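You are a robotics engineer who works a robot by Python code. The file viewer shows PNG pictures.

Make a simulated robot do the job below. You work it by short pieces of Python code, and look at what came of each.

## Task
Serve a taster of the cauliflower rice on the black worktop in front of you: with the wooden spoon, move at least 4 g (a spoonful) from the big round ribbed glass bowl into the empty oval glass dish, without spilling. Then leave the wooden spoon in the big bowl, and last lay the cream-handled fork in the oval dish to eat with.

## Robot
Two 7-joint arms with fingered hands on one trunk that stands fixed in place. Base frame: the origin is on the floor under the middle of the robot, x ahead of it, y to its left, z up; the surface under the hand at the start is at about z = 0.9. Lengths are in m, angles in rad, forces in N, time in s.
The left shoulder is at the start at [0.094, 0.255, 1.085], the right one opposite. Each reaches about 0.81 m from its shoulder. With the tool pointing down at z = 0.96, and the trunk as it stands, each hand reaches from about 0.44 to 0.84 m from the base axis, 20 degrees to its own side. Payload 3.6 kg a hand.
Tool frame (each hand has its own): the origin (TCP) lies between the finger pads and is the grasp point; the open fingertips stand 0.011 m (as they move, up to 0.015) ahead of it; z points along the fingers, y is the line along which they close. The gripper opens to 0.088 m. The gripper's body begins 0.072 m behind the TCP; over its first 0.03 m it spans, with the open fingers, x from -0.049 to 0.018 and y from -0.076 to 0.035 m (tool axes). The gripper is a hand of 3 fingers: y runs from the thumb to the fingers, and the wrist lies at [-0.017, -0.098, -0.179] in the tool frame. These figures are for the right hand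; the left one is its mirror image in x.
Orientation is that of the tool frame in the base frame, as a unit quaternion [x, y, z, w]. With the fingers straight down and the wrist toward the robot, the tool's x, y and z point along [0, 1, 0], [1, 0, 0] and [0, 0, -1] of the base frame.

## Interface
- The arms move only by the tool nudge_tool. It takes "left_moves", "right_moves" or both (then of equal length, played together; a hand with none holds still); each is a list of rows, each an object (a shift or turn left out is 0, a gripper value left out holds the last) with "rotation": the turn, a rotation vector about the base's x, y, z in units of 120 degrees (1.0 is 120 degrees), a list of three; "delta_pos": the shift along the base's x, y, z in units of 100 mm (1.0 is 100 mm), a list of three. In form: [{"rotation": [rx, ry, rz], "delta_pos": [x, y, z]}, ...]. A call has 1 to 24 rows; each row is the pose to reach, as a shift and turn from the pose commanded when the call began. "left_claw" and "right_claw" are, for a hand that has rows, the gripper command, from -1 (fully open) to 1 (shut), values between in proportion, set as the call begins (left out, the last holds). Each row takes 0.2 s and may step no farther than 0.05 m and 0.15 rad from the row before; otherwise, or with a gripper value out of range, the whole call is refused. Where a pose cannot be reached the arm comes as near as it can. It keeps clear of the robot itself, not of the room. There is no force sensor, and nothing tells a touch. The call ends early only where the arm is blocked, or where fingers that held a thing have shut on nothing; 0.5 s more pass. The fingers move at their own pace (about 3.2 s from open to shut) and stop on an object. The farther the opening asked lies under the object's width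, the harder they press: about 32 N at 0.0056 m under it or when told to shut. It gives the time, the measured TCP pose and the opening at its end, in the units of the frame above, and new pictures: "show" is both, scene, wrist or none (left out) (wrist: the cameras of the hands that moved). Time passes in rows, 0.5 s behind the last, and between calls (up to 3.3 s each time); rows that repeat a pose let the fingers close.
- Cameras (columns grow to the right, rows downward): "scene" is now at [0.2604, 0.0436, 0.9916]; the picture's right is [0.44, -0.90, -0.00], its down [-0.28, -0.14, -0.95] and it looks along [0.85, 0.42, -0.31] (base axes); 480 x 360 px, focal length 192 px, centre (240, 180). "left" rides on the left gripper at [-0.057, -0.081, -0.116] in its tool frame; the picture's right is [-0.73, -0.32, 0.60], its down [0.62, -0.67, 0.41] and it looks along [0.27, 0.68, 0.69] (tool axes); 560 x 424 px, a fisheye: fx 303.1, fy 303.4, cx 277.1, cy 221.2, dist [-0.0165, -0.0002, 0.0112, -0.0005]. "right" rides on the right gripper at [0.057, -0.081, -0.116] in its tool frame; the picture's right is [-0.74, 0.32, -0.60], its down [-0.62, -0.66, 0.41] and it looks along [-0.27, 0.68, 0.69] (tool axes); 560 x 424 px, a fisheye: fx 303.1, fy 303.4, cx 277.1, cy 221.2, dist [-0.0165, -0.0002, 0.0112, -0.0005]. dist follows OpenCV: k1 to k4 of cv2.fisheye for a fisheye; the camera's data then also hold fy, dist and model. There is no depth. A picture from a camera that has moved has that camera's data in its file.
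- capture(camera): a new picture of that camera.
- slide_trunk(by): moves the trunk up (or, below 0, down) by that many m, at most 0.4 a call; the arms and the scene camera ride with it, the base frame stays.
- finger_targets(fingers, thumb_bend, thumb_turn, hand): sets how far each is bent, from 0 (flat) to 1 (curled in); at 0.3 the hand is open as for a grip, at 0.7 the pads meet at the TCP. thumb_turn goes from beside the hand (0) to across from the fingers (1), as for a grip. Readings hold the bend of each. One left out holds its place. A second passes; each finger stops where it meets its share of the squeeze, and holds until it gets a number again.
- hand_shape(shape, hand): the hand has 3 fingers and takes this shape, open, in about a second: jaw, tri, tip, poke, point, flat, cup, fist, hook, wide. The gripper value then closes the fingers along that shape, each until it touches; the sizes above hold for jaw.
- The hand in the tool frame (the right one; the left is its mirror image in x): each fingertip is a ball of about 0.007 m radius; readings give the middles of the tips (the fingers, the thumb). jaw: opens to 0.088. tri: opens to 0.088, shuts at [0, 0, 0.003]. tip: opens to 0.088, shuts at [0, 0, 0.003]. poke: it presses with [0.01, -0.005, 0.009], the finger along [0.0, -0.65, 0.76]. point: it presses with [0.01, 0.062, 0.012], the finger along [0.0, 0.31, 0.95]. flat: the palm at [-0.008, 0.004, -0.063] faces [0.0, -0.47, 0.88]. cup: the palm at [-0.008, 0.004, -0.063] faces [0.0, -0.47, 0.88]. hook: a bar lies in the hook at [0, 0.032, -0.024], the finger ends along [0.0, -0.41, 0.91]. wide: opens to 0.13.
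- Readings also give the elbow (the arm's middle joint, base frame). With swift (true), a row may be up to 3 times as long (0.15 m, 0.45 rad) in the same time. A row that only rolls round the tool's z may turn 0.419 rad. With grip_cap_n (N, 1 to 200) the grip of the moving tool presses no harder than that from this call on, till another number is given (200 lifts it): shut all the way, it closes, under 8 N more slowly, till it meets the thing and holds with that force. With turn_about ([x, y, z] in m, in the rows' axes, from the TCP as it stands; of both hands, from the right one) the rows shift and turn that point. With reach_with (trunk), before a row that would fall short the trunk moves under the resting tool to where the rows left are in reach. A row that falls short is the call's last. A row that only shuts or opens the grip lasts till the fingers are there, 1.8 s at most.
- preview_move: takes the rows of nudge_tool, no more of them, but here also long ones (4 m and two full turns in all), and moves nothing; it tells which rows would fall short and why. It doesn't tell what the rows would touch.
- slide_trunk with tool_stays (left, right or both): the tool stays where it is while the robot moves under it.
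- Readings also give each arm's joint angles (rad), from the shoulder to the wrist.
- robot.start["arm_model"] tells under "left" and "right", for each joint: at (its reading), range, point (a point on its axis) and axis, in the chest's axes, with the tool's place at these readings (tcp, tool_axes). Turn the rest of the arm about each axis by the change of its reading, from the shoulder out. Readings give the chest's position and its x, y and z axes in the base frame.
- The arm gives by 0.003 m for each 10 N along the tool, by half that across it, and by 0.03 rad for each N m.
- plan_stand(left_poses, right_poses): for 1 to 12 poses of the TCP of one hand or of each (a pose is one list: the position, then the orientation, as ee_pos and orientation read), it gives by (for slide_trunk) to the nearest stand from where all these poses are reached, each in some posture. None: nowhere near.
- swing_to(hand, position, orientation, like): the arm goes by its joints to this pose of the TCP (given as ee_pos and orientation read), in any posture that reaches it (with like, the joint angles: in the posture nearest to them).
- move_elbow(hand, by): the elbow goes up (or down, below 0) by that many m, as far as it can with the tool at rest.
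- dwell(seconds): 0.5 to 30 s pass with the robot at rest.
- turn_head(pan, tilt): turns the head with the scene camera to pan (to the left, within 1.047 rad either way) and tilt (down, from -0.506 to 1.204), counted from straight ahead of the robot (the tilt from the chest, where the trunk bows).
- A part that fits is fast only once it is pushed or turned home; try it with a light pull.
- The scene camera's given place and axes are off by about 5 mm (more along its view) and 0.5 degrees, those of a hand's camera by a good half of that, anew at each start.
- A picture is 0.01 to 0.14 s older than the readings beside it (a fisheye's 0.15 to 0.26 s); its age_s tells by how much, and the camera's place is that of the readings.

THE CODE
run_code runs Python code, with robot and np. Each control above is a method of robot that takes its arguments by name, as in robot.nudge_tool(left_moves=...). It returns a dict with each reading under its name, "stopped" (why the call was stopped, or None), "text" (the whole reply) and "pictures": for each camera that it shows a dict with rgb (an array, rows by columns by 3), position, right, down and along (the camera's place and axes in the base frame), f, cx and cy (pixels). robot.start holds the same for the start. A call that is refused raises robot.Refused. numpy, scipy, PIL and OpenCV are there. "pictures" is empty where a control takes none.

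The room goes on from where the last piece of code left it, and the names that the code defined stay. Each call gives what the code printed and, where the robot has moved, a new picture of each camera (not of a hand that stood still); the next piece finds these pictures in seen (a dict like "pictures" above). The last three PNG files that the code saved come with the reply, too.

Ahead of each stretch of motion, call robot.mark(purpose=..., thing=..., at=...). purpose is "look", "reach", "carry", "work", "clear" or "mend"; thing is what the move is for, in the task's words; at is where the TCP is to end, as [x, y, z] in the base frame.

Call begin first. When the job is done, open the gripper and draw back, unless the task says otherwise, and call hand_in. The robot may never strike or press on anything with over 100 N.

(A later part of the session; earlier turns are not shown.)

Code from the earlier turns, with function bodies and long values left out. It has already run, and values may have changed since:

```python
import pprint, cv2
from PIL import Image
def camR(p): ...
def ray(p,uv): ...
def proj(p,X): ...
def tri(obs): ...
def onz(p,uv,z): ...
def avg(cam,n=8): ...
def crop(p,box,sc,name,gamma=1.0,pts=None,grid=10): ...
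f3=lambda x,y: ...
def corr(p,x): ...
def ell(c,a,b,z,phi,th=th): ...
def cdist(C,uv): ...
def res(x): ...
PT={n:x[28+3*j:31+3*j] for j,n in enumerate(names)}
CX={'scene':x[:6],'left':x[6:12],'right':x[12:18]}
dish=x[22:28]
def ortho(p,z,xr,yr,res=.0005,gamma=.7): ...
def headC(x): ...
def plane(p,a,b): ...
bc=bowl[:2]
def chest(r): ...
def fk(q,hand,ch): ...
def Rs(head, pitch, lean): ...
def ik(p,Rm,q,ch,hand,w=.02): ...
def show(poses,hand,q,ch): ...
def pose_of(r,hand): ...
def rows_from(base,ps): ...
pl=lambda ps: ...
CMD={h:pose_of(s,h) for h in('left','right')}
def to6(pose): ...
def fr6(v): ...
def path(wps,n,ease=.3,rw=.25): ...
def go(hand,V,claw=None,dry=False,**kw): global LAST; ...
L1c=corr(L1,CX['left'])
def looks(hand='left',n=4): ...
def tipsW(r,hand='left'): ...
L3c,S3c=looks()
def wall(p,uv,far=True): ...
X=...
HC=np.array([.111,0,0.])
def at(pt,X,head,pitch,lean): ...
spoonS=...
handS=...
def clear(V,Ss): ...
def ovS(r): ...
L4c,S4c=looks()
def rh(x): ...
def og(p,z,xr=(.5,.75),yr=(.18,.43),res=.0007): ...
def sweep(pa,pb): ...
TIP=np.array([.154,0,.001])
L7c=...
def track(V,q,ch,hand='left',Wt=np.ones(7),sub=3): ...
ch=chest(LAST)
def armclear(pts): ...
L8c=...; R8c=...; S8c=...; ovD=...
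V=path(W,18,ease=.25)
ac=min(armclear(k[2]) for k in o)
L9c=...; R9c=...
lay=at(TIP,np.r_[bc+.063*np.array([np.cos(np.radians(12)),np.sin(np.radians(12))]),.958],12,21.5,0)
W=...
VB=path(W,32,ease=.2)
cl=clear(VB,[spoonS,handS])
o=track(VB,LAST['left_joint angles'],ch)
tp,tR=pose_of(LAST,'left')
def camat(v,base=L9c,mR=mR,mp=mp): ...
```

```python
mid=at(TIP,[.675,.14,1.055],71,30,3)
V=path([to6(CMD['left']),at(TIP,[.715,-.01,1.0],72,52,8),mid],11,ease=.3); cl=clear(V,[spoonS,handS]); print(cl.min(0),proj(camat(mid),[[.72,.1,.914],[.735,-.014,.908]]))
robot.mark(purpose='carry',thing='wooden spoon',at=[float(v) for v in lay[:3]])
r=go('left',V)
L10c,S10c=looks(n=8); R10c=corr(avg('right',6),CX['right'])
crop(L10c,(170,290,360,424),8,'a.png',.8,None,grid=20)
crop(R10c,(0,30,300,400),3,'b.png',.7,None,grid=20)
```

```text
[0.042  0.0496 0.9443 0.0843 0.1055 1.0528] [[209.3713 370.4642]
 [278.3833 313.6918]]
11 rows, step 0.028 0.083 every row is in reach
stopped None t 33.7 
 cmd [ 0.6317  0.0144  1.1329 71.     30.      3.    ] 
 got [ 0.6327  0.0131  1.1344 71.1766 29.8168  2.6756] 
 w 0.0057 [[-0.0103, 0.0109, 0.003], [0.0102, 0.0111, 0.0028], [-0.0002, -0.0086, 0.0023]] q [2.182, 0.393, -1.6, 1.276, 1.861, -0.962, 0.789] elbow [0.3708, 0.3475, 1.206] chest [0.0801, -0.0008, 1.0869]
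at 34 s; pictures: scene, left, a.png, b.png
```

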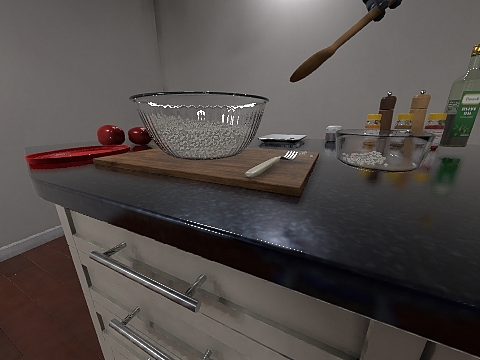

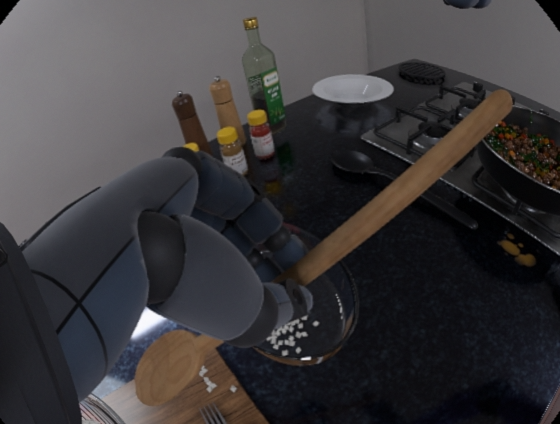

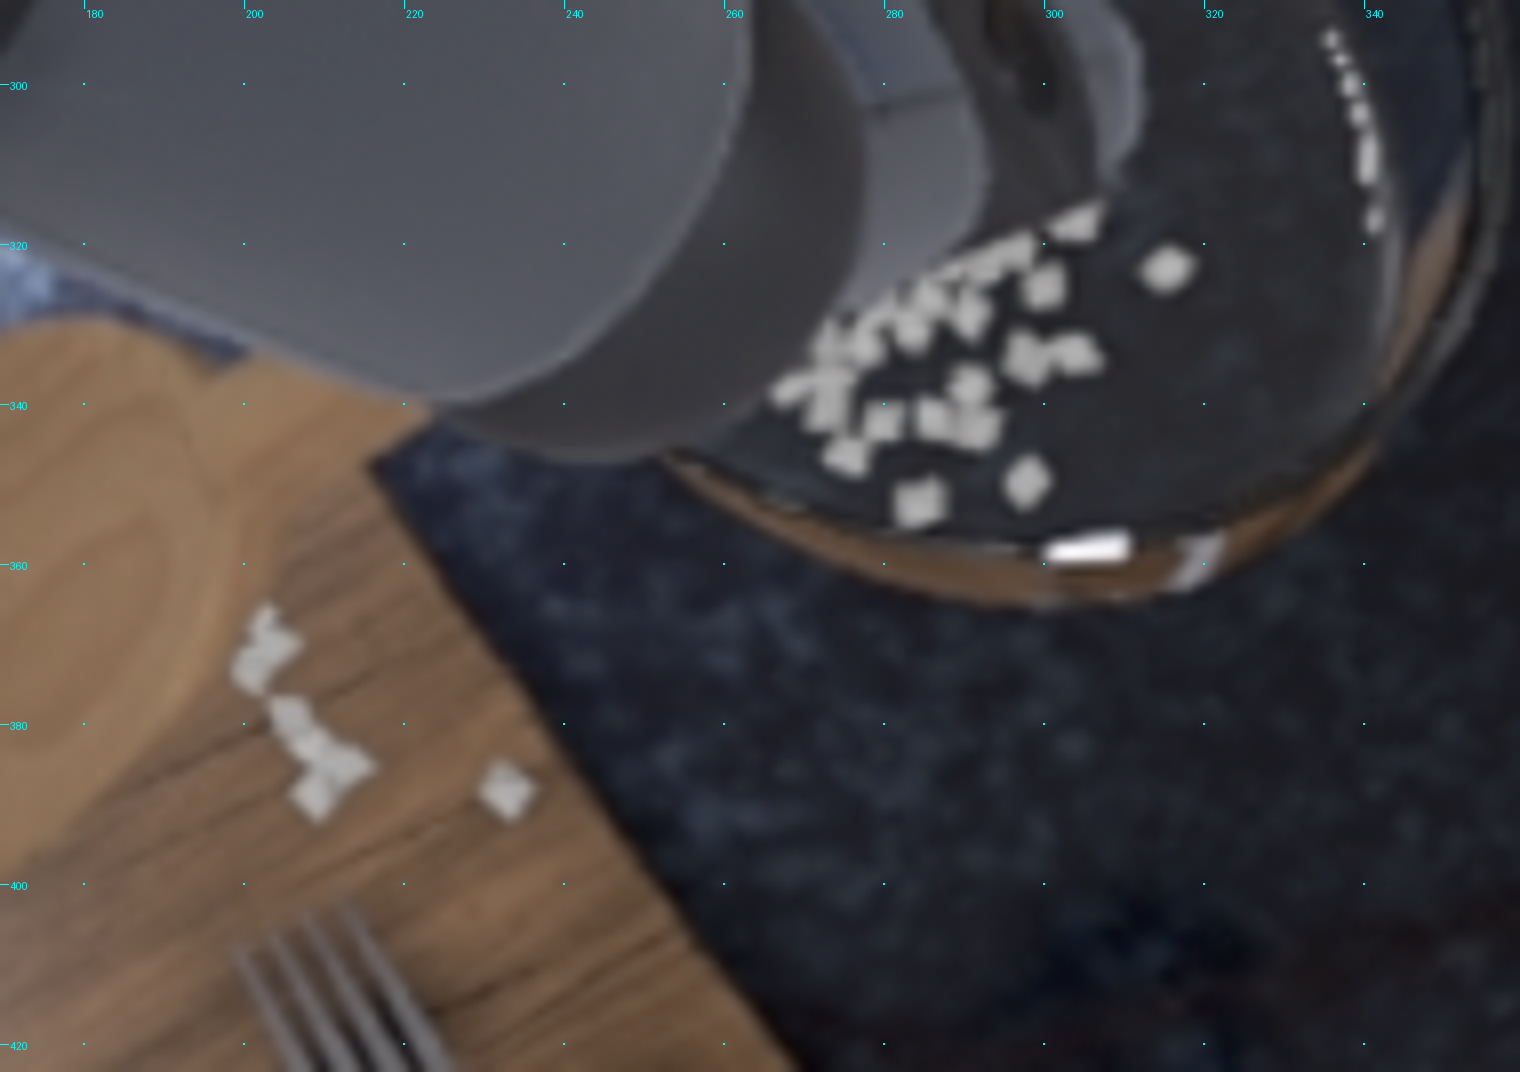

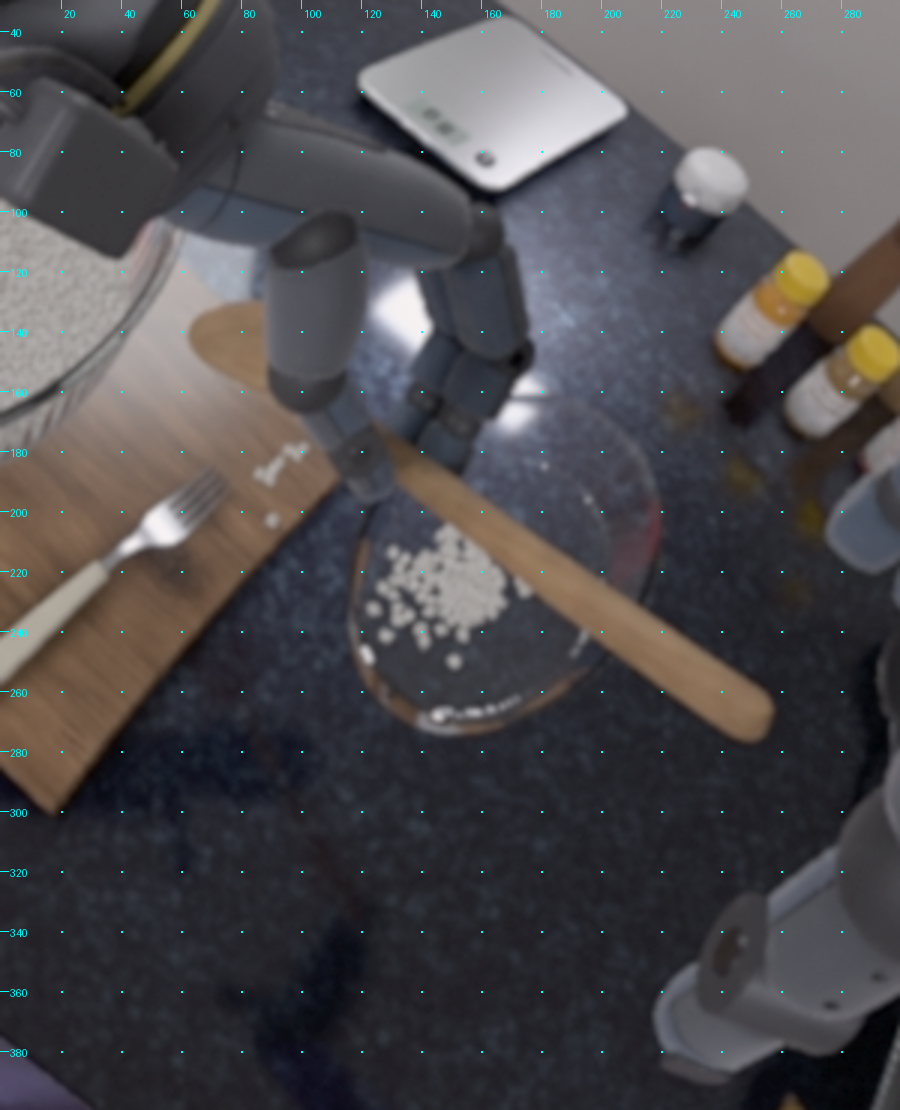

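```python
from matplotlib.path import Path as MP
polyS=[(200+x/6-.5,60+y/6-.5) for x,y in[(1010,335),(1010,298),(1045,268),(1120,264),(1175,250),(1190,290),(1235,288),(1270,315),(1265,335)]]
polyL=[(x/4-.5,200+y/4-.5) for x,y in[(645,510),(560,575),(495,612),(485,790),(580,838),(685,825),(702,735),(690,640),(718,608)]]
p8,R8=fr6([0.6427,-0.1187,0.9941,44.92,-.1,0]); g=np.mgrid[.06:.16:.001,-.03:.03:.001,-.035:.001:.001].reshape(3,-1).T
m=((g[:,0]-.111)/.044)**2+(g[:,1]/.024)**2<1; X=p8+g[m]@R8.T
vol=(MP(polyS).contains_points(proj(S8c,X))&MP(polyL).contains_points(proj(L8c,X))).sum()/1000; print('hull cm3',vol,'g at 0.6*hull*0.4',vol*.24)
W=[to6(CMD['left']),at(TIP,[.655,.275,1.028],26,27,0),at(TIP,[.668,.313,.985],12,25,0),lay]
V=path(W,20,ease=.3); cl=clear(V,[spoonS,handS]); print(cl[:,[0,3]].T)
if vol>18:
    r=go('left',V)
    L11c,S11c=looks(); R11c=corr(avg('right',6),CX['right'])
    crop(L11c,(0,0,560,424),3,'a.png',.9,ovS(r),grid=20)
    crop(R11c,(60,150,230,290),8,'b.png',.7,None,grid=20)
    crop(S11c,(60,0,300,170),6,'c.png',.7,None)
```

```text
Traceback (most recent call last):
  File "code27", line 2, in <module>
    from matplotlib.path import Path as MP
ModuleNotFoundError: No module named 'matplotlib'
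at 34 s; pictures: none, as the robot has not moved
```

```python
def inpoly(poly,uv):
    M=np.zeros((4300,5700),np.uint8); cv2.fillPoly(M,[np.round(np.array(poly)*10).astype(np.int32)],1); k=np.clip(np.round(uv*10).astype(int),0,[5699,4299]); return M[k[:,1],k[:,0]]>0
polyS=[(200+x/6-.5,60+y/6-.5) for x,y in[(1010,335),(1010,298),(1045,268),(1120,264),(1175,250),(1190,290),(1235,288),(1270,315),(1265,335)]]
polyL=[(x/4-.5,200+y/4-.5) for x,y in[(645,510),(560,575),(495,612),(485,790),(580,838),(685,825),(702,735),(690,640),(718,608)]]
p8,R8=fr6([0.6427,-0.1187,0.9941,44.92,-.1,0]); g=np.mgrid[.06:.16:.001,-.03:.03:.001,-.035:.001:.001].reshape(3,-1).T
m=((g[:,0]-.111)/.044)**2+(g[:,1]/.024)**2<1; X=p8+g[m]@R8.T
vol=(inpoly(polyS,proj(S8c,X))&inpoly(polyL,proj(L8c,X))).sum()/1000; print('hull cm3',vol,'g at 0.6*hull*0.4',vol*.24)
W=[to6(CMD['left']),at(TIP,[.655,.275,1.028],26,27,0),at(TIP,[.668,.313,.985],12,25,0),lay]
V=path(W,20,ease=.3); cl=clear(V,[spoonS,handS]); print(cl[:,[0,3]].T)
if vol>22 and cl[:14,0].min()>.015:
    r=go('left',V)
    L11c,S11c=looks(); R11c=corr(avg('right',6),CX['right'])
    crop(L11c,(0,0,560,424),3,'a.png',.9,ovS(r),grid=20)
    crop(R11c,(60,150,230,290),8,'b.png',.7,None,grid=20)
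    crop(S11c,(60,0,300,170),6,'c.png',.7,None)
```

```text
hull cm3 42.944 g at 0.6*hull*0.4 10.306560000000001
[[ 0.0404  0.0362  0.0309  0.0271  0.0261  0.0273  0.0298  0.033   0.0369  0.0415  0.047   0.0525  0.0543  0.0525  0.0451  0.0335  0.0209  0.0094  0.0013
  -0.0016]
 [ 0.1436  0.1391  0.1322  0.124   0.1154  0.1073  0.1004  0.0942  0.0838  0.0744  0.0662  0.0595  0.0541  0.0483  0.0416  0.0303  0.0206  0.02    0.0217
   0.0227]]
20 rows, step 0.0259 0.087 every row is in reach
stopped None t 38.2 
 cmd [ 0.5475  0.2879  1.0154 12.     21.5     0.    ] 
 got [ 0.5458  0.2868  1.0157 12.025  21.4505  0.0597] 
 w 0.0059 [[-0.0103, 0.0109, 0.003], [0.0102, 0.0111, 0.0028], [-0.0002, -0.0086, 0.0023]] q [1.845, 0.815, -1.377, 1.148, 2.251, -1.696, -0.761] elbow [0.3241, 0.4615, 1.1078] chest [0.0786, 0.0013, 1.0888]
at 38 s; pictures: scene, left, a.png, b.png, c.png
```

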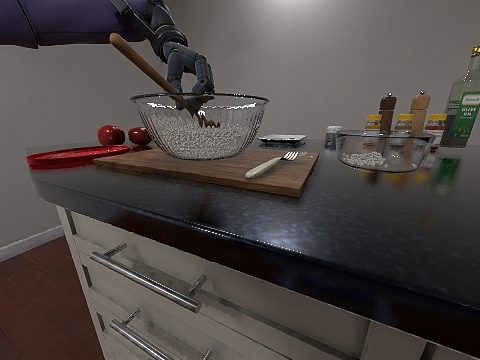

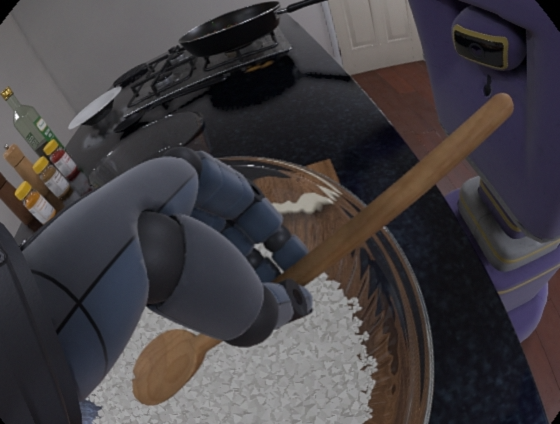

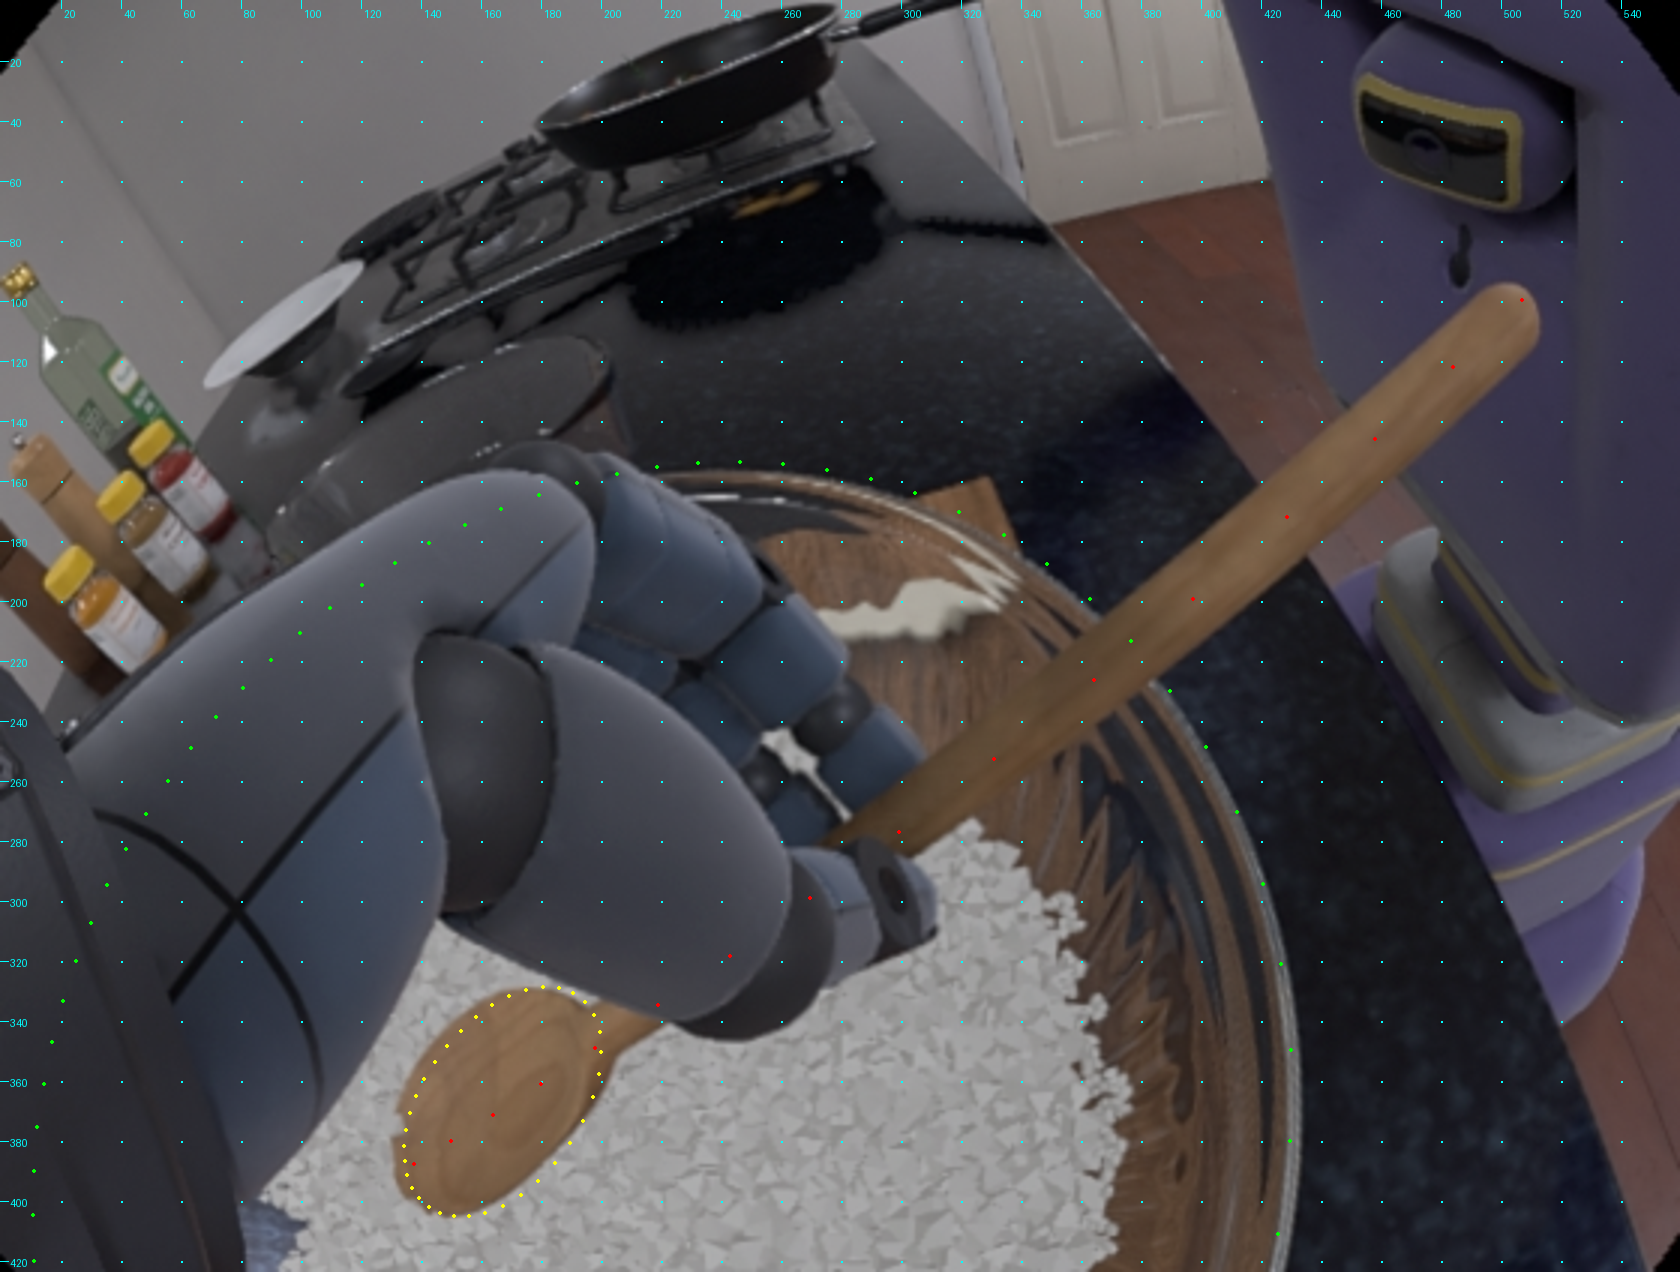

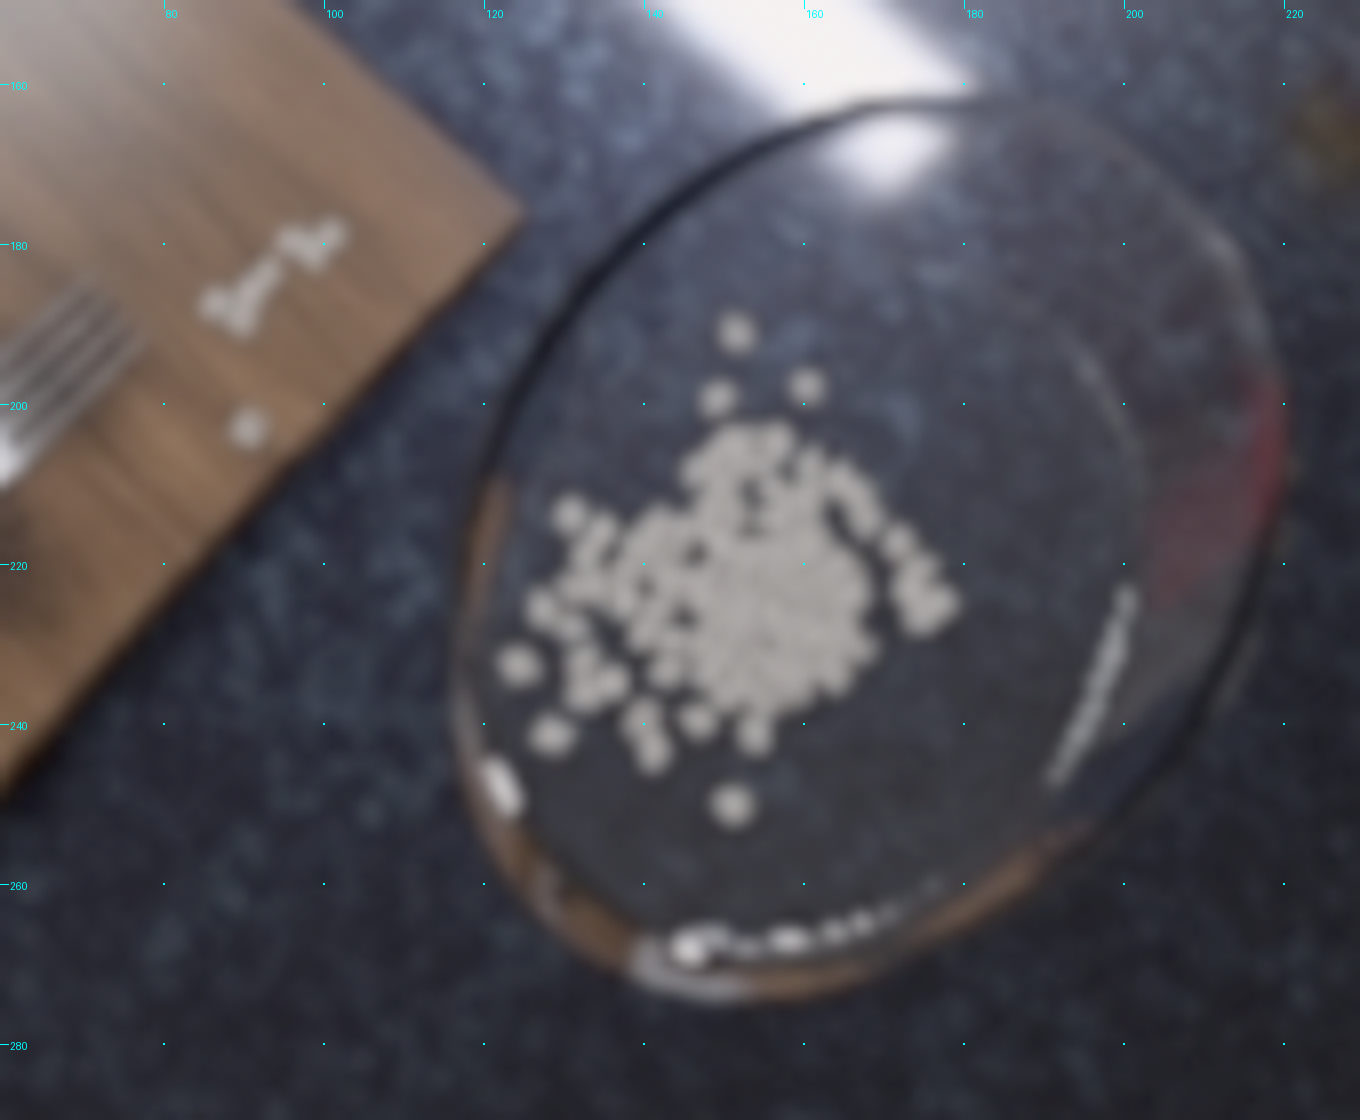

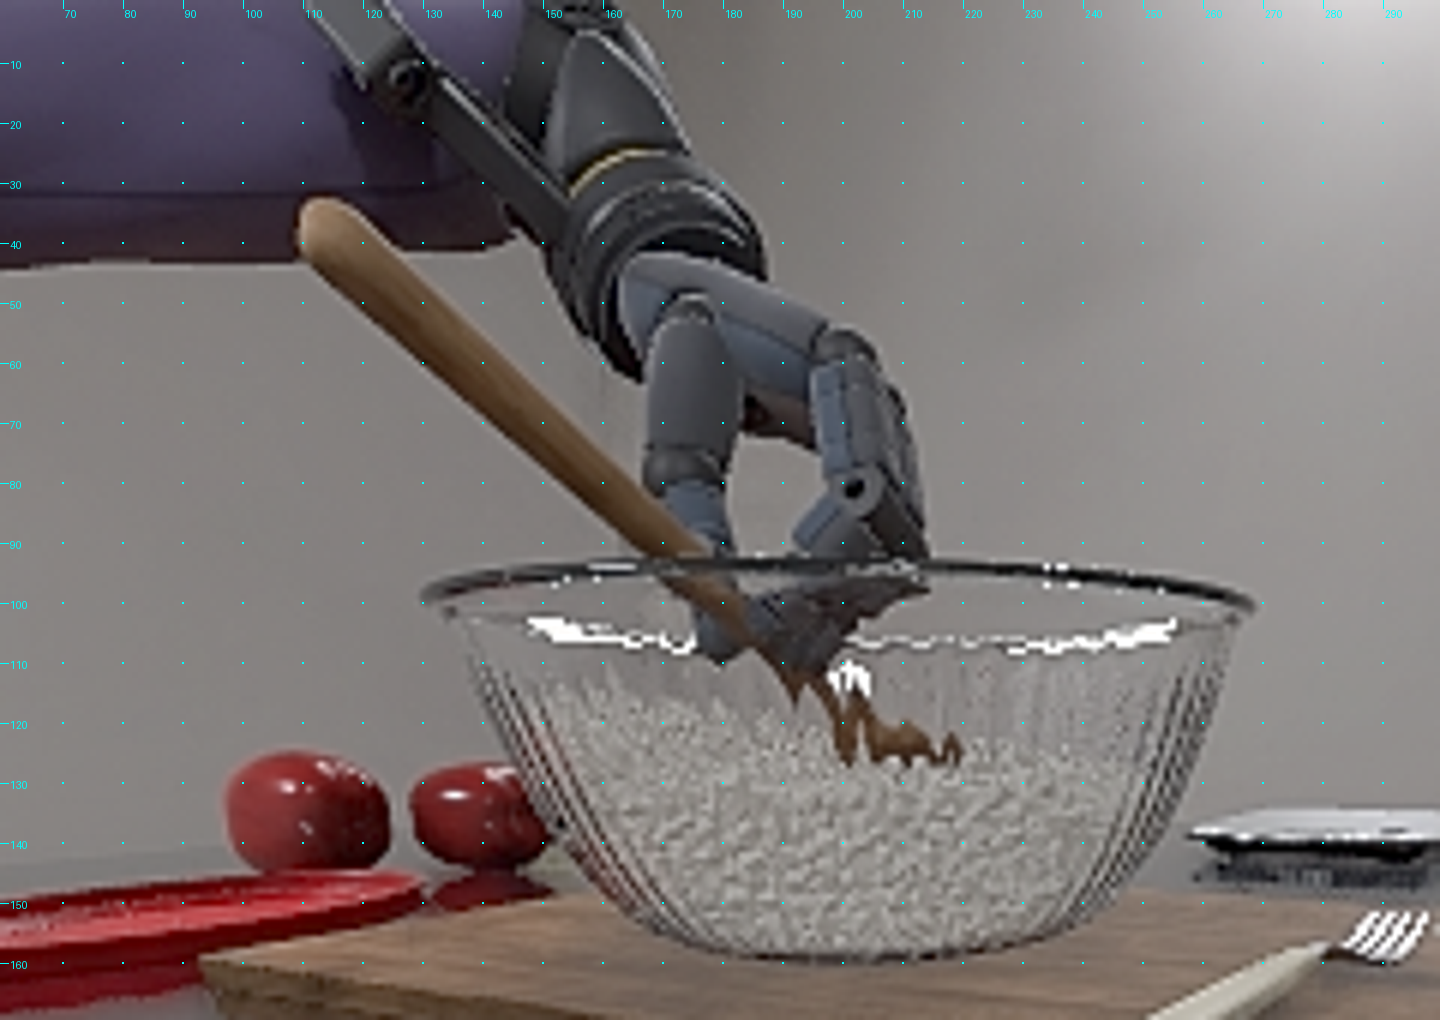

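```python
c=to6(CMD['left']); park=np.array([.50,.37,1.19,50,0,8])
robot.mark(purpose='clear',thing='wooden spoon',at=[float(v) for v in park[:3]])
V=np.r_[[c]*7,path([c,c+[.008,.002,.06,0,-2,0],park],12,ease=.35)]
print(clear(V,[handS]).min(0))
r=go('left',V,claw=0.0)
L12c,S12c=looks(); R12c=corr(avg('right',6),CX['right'])
crop(L12c,(0,0,560,424),3,'a.png',.9,None,grid=20)
crop(S12c,(60,0,300,170),6,'c.png',.7,None)
```

```text
[0.0227 0.2558 0.9999]
19 rows, step 0.0264 0.143 every row is in reach
stopped None t 44.1 
 cmd [ 0.5   0.37  1.19 50.    0.    8.  ] 
 got [ 0.4996  0.3685  1.1917 49.945  -0.0202  8.1086] 
 w 0.0443 [[-0.0101, 0.0289, 0.0035], [0.0102, 0.0292, 0.0032], [-0.0003, -0.0301, 0.0031]] q [2.267, 1.192, -1.293, 1.574, 1.953, -1.524, -0.148] elbow [0.2149, 0.5329, 1.1594] chest [0.0793, 0.0013, 1.0865]
at 44 s; pictures: scene, left, a.png, c.png
```

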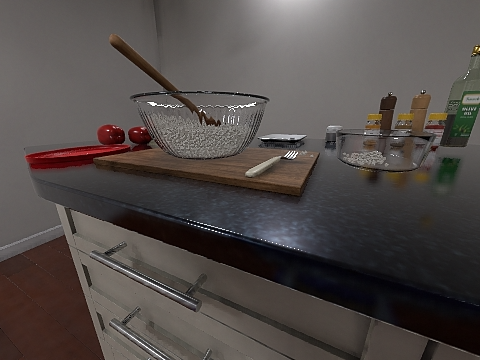

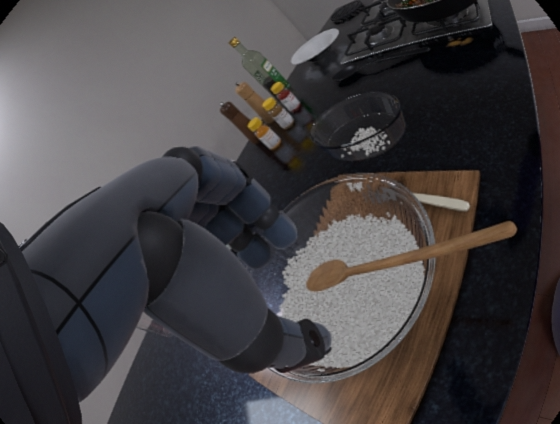

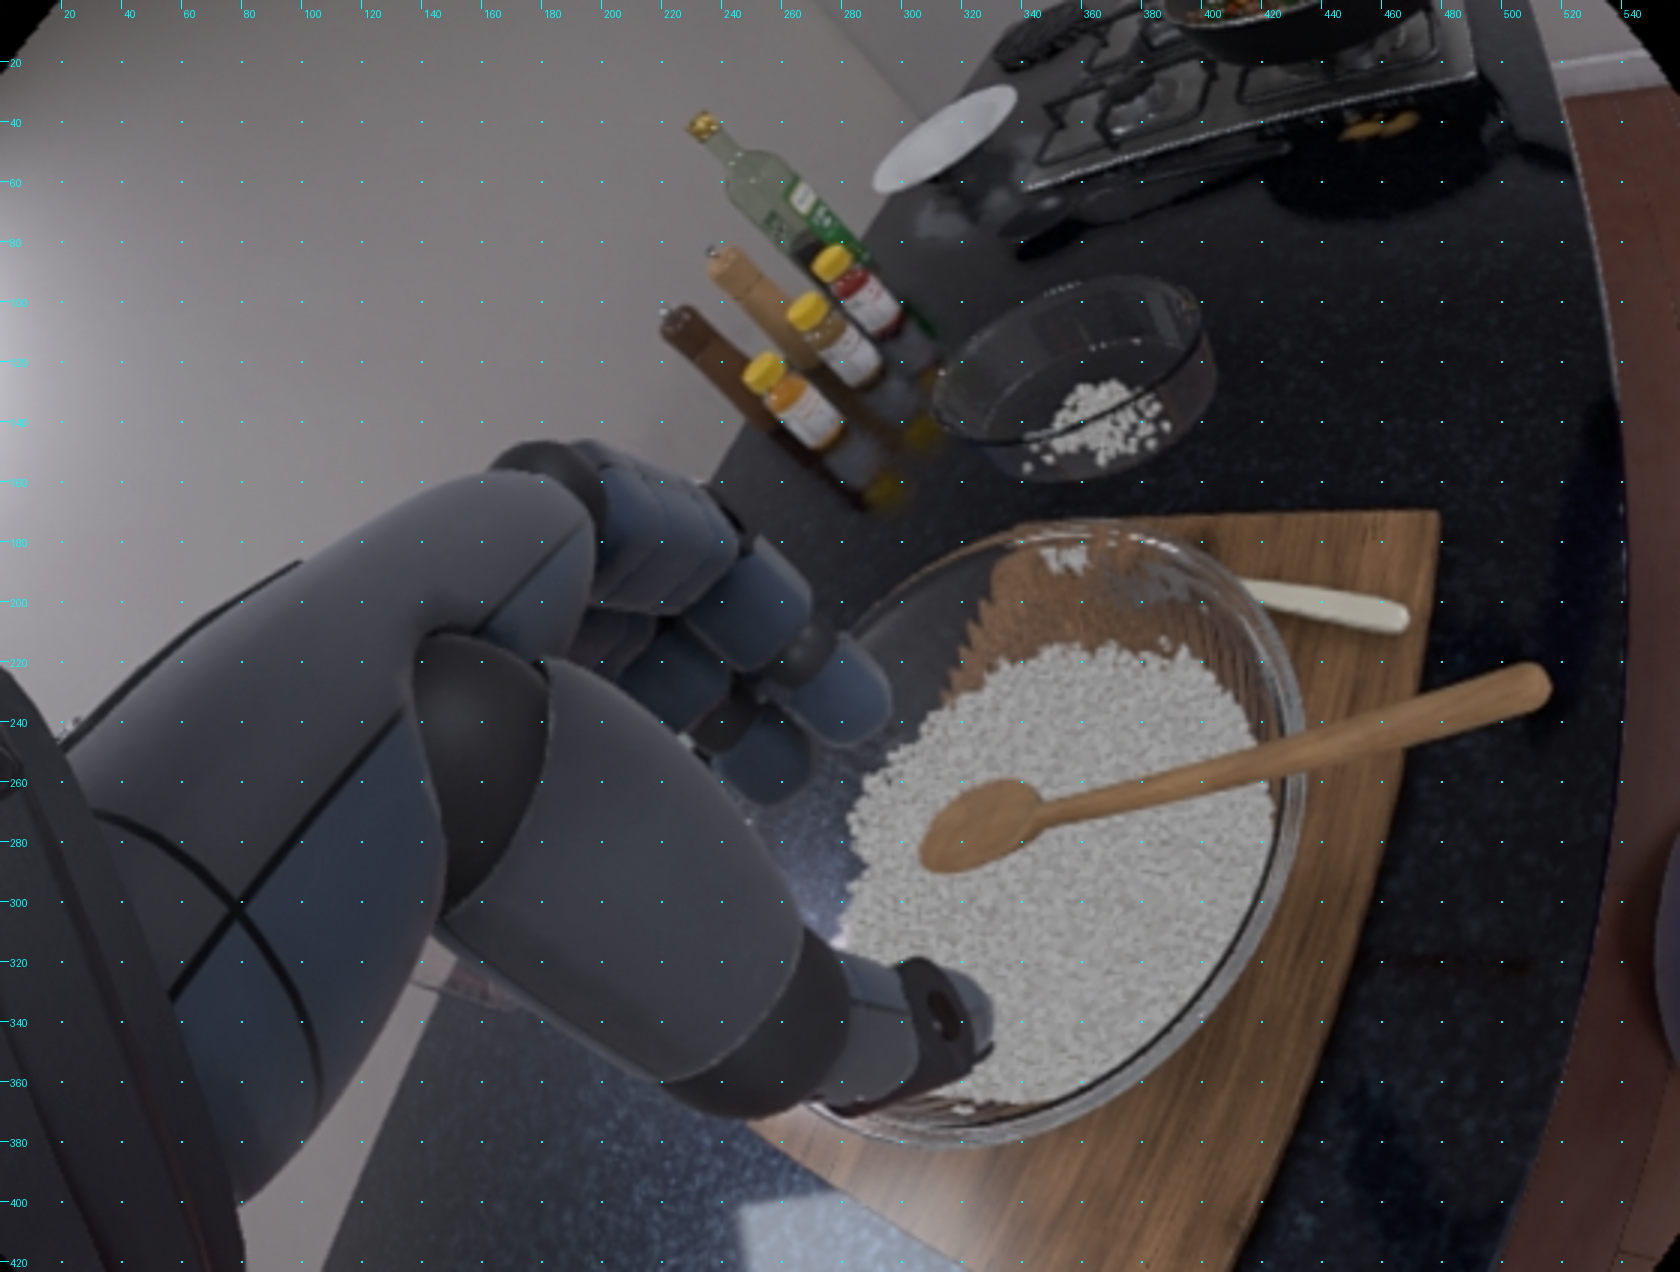

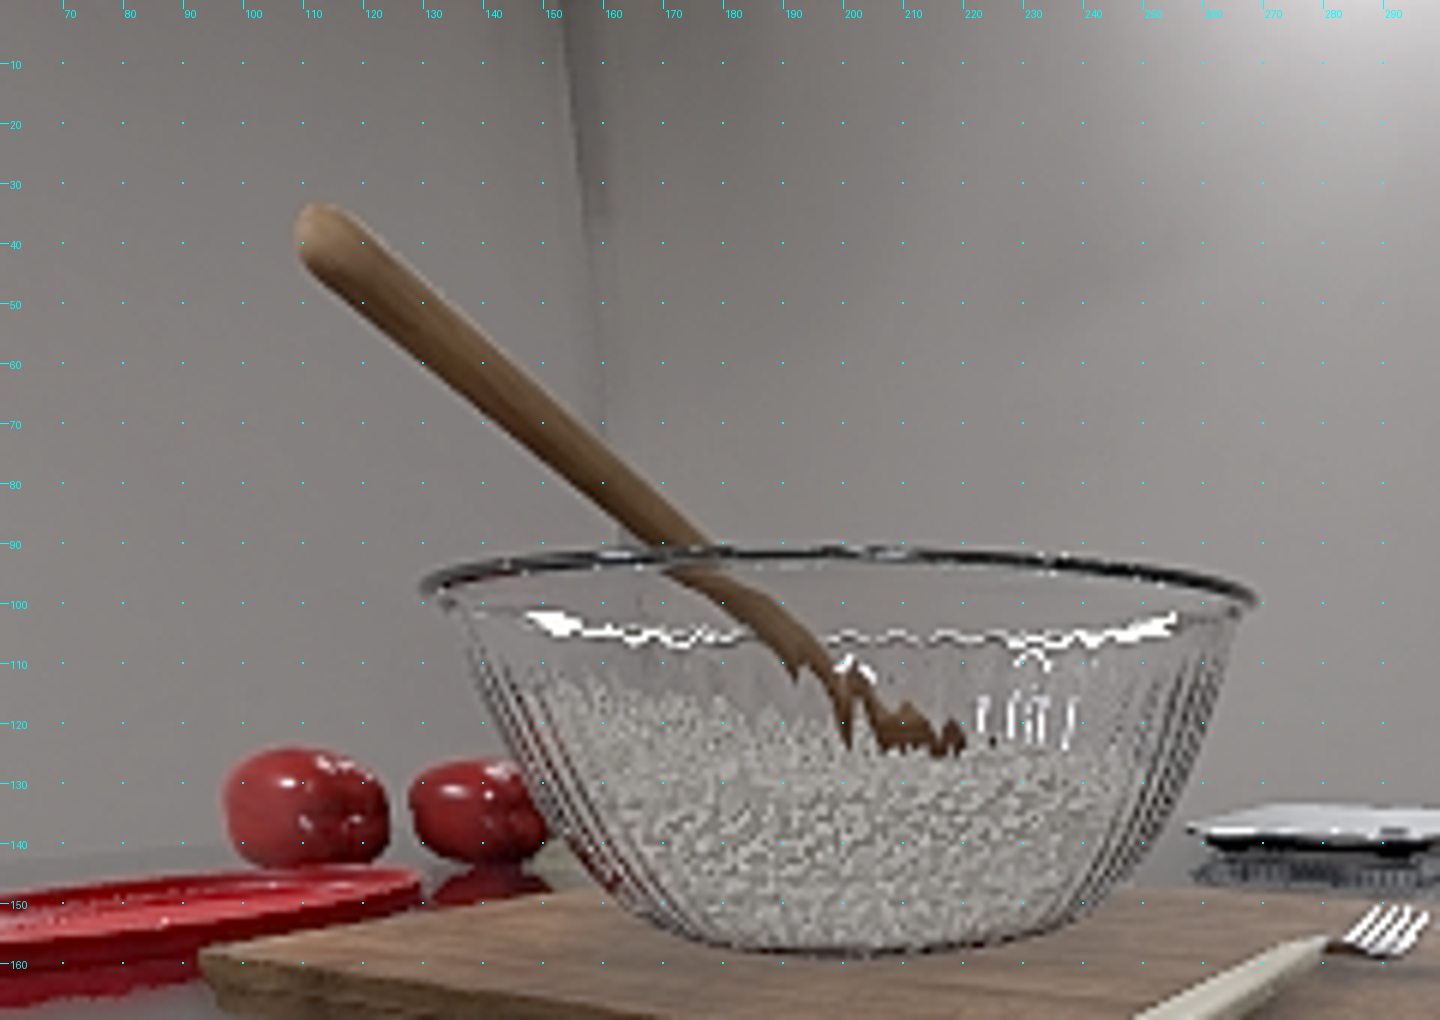

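```python
ims=[ortho(p,.919,(.47,.76),(.07,.19),.0003,.8) for p in (L1c,L3c,L7c,R12c)]
W_=sum(i.width for i in ims); o=Image.new('RGB',(W_,ims[0].height)); x_=0
for i in ims: o.paste(i,(x_,0)); x_+=i.width
o.save('a.png')
ims=[ortho(p,.907,(.62,.89),(-.13,.06),.00035,.5) for p in (L4c,L7c,R12c)]
W_=sum(i.width for i in ims); o=Image.new('RGB',(W_,ims[0].height)); x_=0
for i in ims: o.paste(i,(x_,0)); x_+=i.width
o.save('b.png')
crop(S12c,(235,140,325,190),16,'c.png',.8,[('red',np.linspace(PT['fork end'],PT['fork hs'],6))])
```

```text
at 44 s; pictures: a.png, b.png, c.png
```

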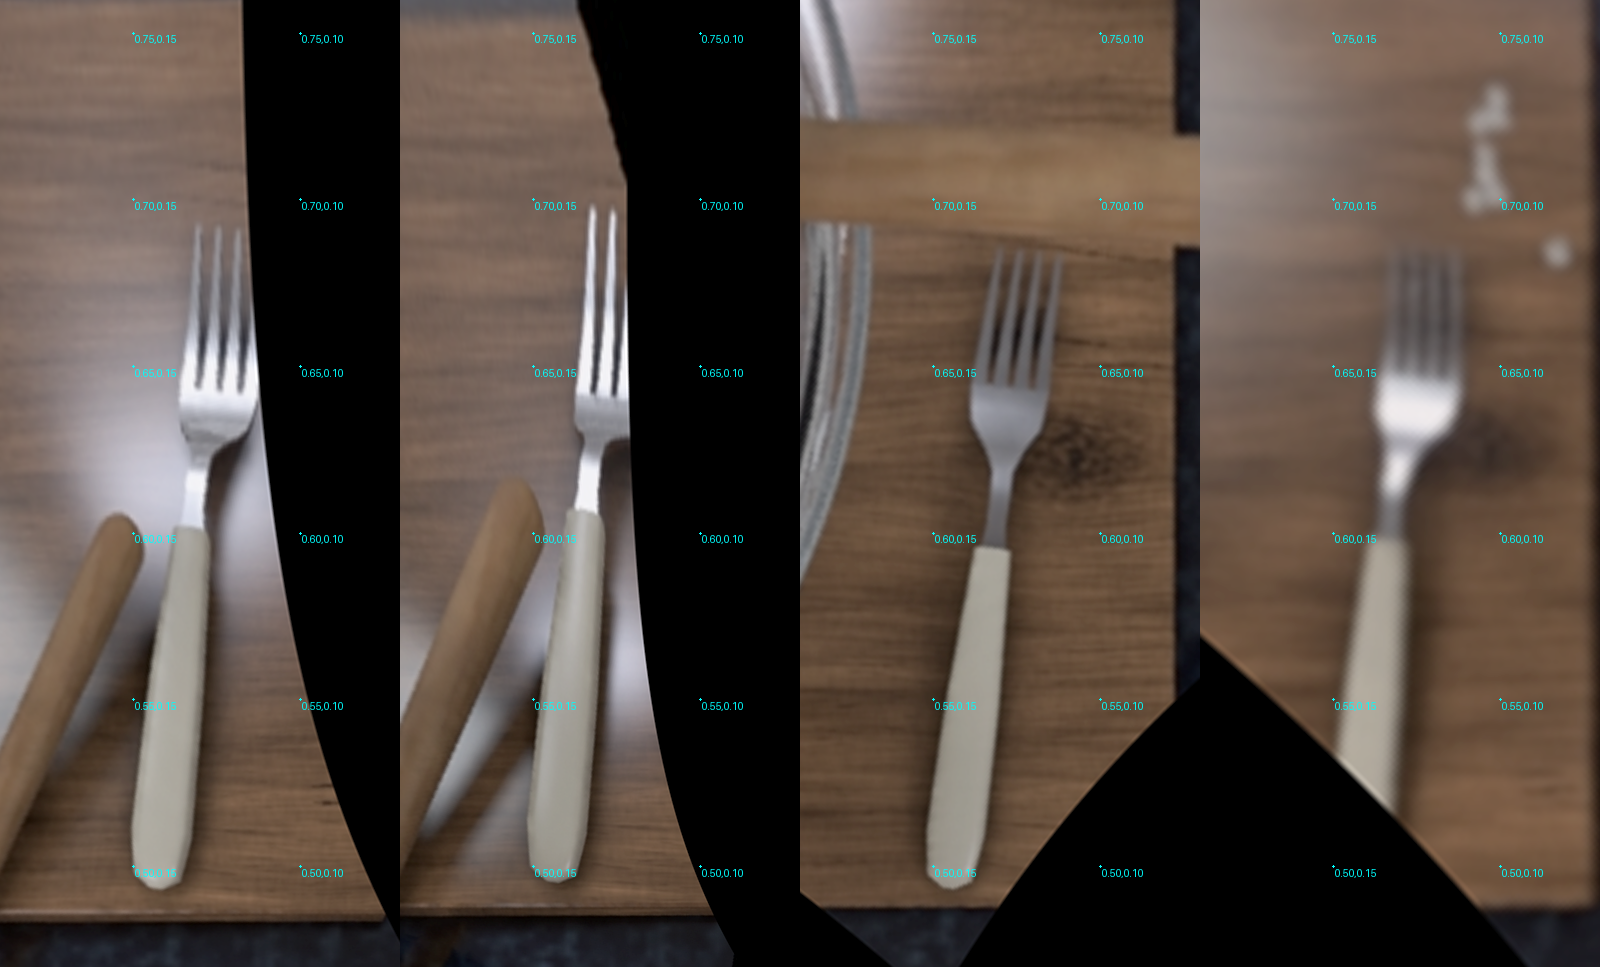

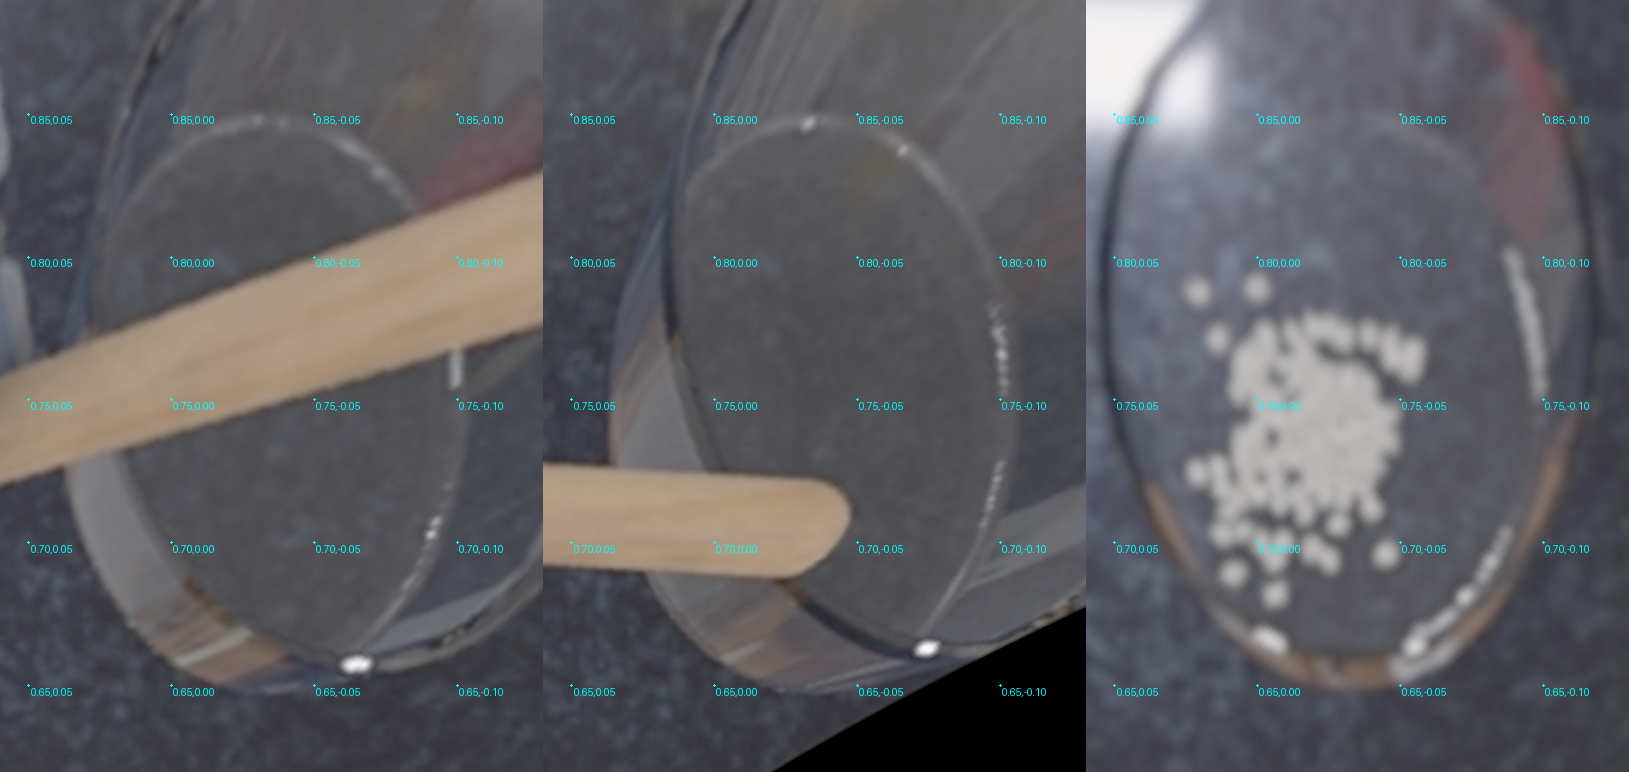

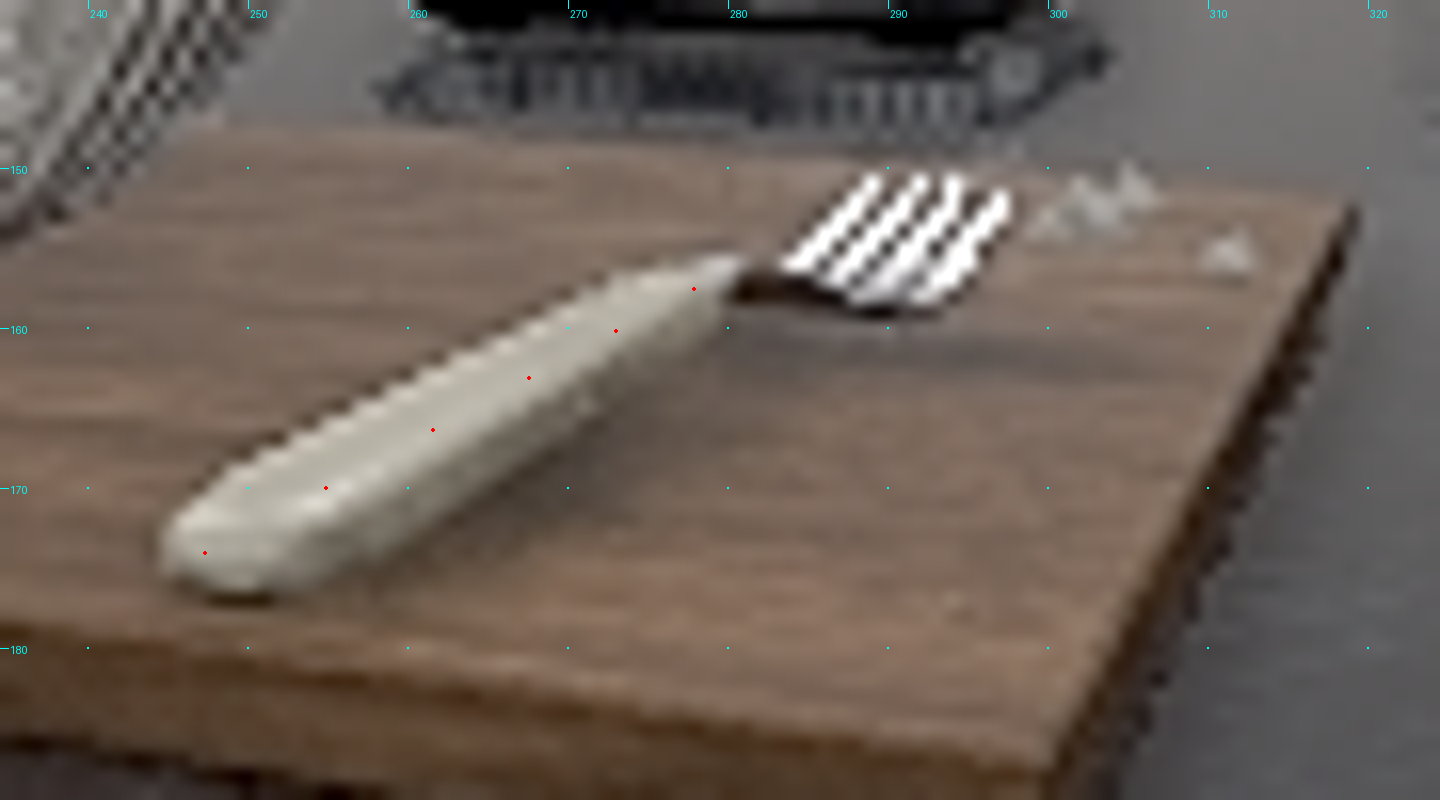

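```python
handR=handS*[-1,1,1,1]
handRo=handR.copy(); handRo[[0,1],1]+=.013; handRo[2,1]-=.013; handRo[[3,4],1]+=.009; handRo[8,1]-=.009
FG=np.array([.562,.1362,.9196]); gF=np.r_[FG+[0,0,.0035],173.2,8,5]
pF,RF=fr6(gF)
forkW=np.r_[np.c_[np.linspace([.4995,.1438,.916],[.599,.1318,.9219],15),np.linspace(.006,.004,15)],[[.62,.129,.921,.002],[.645,.137,.913,.001],[.643,.115,.913,.001],[.686,.1305,.9215,.001],[.684,.1125,.9215,.001]]]
forkS=np.c_[(forkW[:,:3]-pF)@RF,forkW[:,3]]; FE=(np.array([.4935,.1445,.9158])-pF)@RF
print(to6(CMD['right']),to6(pose_of(LAST,'right')))
preF=gF+[-.006,-.008,.05,0,0,0]
VA=path([to6(CMD['right']),gF+[-.012,-.055,.15,-18,-2,0],preF],20,ease=.28)
ch=chest(LAST); oA=track(VA,LAST['right_joint angles'],ch,'right'); print(clear(VA,[handRo])[:,0],clear(np.linspace(preF,gF,5),[handRo])[:,0],oA[-1][0])
go('right',VA,dry=True)
for hd,pi_,le in[(170,13,5),(168,14,6),(166,14,8)]:
    d=-Rs(hd,0,0)[:,0]; put=at(FE,np.r_[dish[:2]-.0935*d[:2],.914],hd,pi_,le)
    VP=path([gF,gF+[0,-.008,.04,0,0,0],(gF+put)/2+[0,0,.085,0,0,0],put+[-.004,0,.065,0,0,0],put],24)
    o=track(np.r_[[gF]*3,VP],oA[-1][0],ch,'right'); print(put,o[-1][0],max(np.linalg.norm(k[2][5]-k[2][1]) for k in o),clear(VP,[forkS,handRo]).min(0))
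    print(robot.preview_move(right_moves=rows_from(CMD['right'],[fr6(v) for v in np.r_[VA[4::5],[gF],VP[1::2]]]))['text'].split('\n')[0])
```

```text
[ 0.5635 -0.0974  1.2575 90.0001  0.081  -0.081 ] [ 0.5632 -0.0994  1.2559 90.0001  0.081  -0.081 ]
[0.3323 0.3236 0.3098 0.2918 0.2711 0.2492 0.227  0.2047 0.1824 0.16   0.1378 0.1159 0.0946 0.0743 0.0555 0.0387 0.0196 0.0099 0.0094 0.0104] [0.0104 0.0126 0.0113 0.0144 0.0162] [ 1.5606 -0.0423 -1.0395  1.2503  1.2795 -1.2603 -0.3497]
20 rows, step 0.0252 0.103 every row is in reach
[  0.7248  -0.0286   0.9273 170.      13.       5.    ] [ 1.6753 -0.0633 -0.8839  0.3636  1.4518 -1.1922 -1.2109] 0.6020735507788959 [0.0598 0.0021 0.9087 0.0099 0.004  0.9103]
every row is in reach
[  0.7248  -0.0277   0.9285 168.      14.       6.    ] [ 1.6233  0.001  -0.8985  0.5374  1.4191 -1.1623 -1.0965] 0.5953466524883139 [0.0598 0.0023 0.9088 0.0099 0.004  0.9103]
every row is in reach
[  0.725   -0.0267   0.9285 166.      14.       8.    ] [ 1.5913  0.0337 -0.892   0.6172  1.4094 -1.1337 -1.0403] 0.5904443400682661 [0.0598 0.0014 0.9088 0.01   0.0021 0.9103]
every row is in reach
at 45 s; pictures: scene
```

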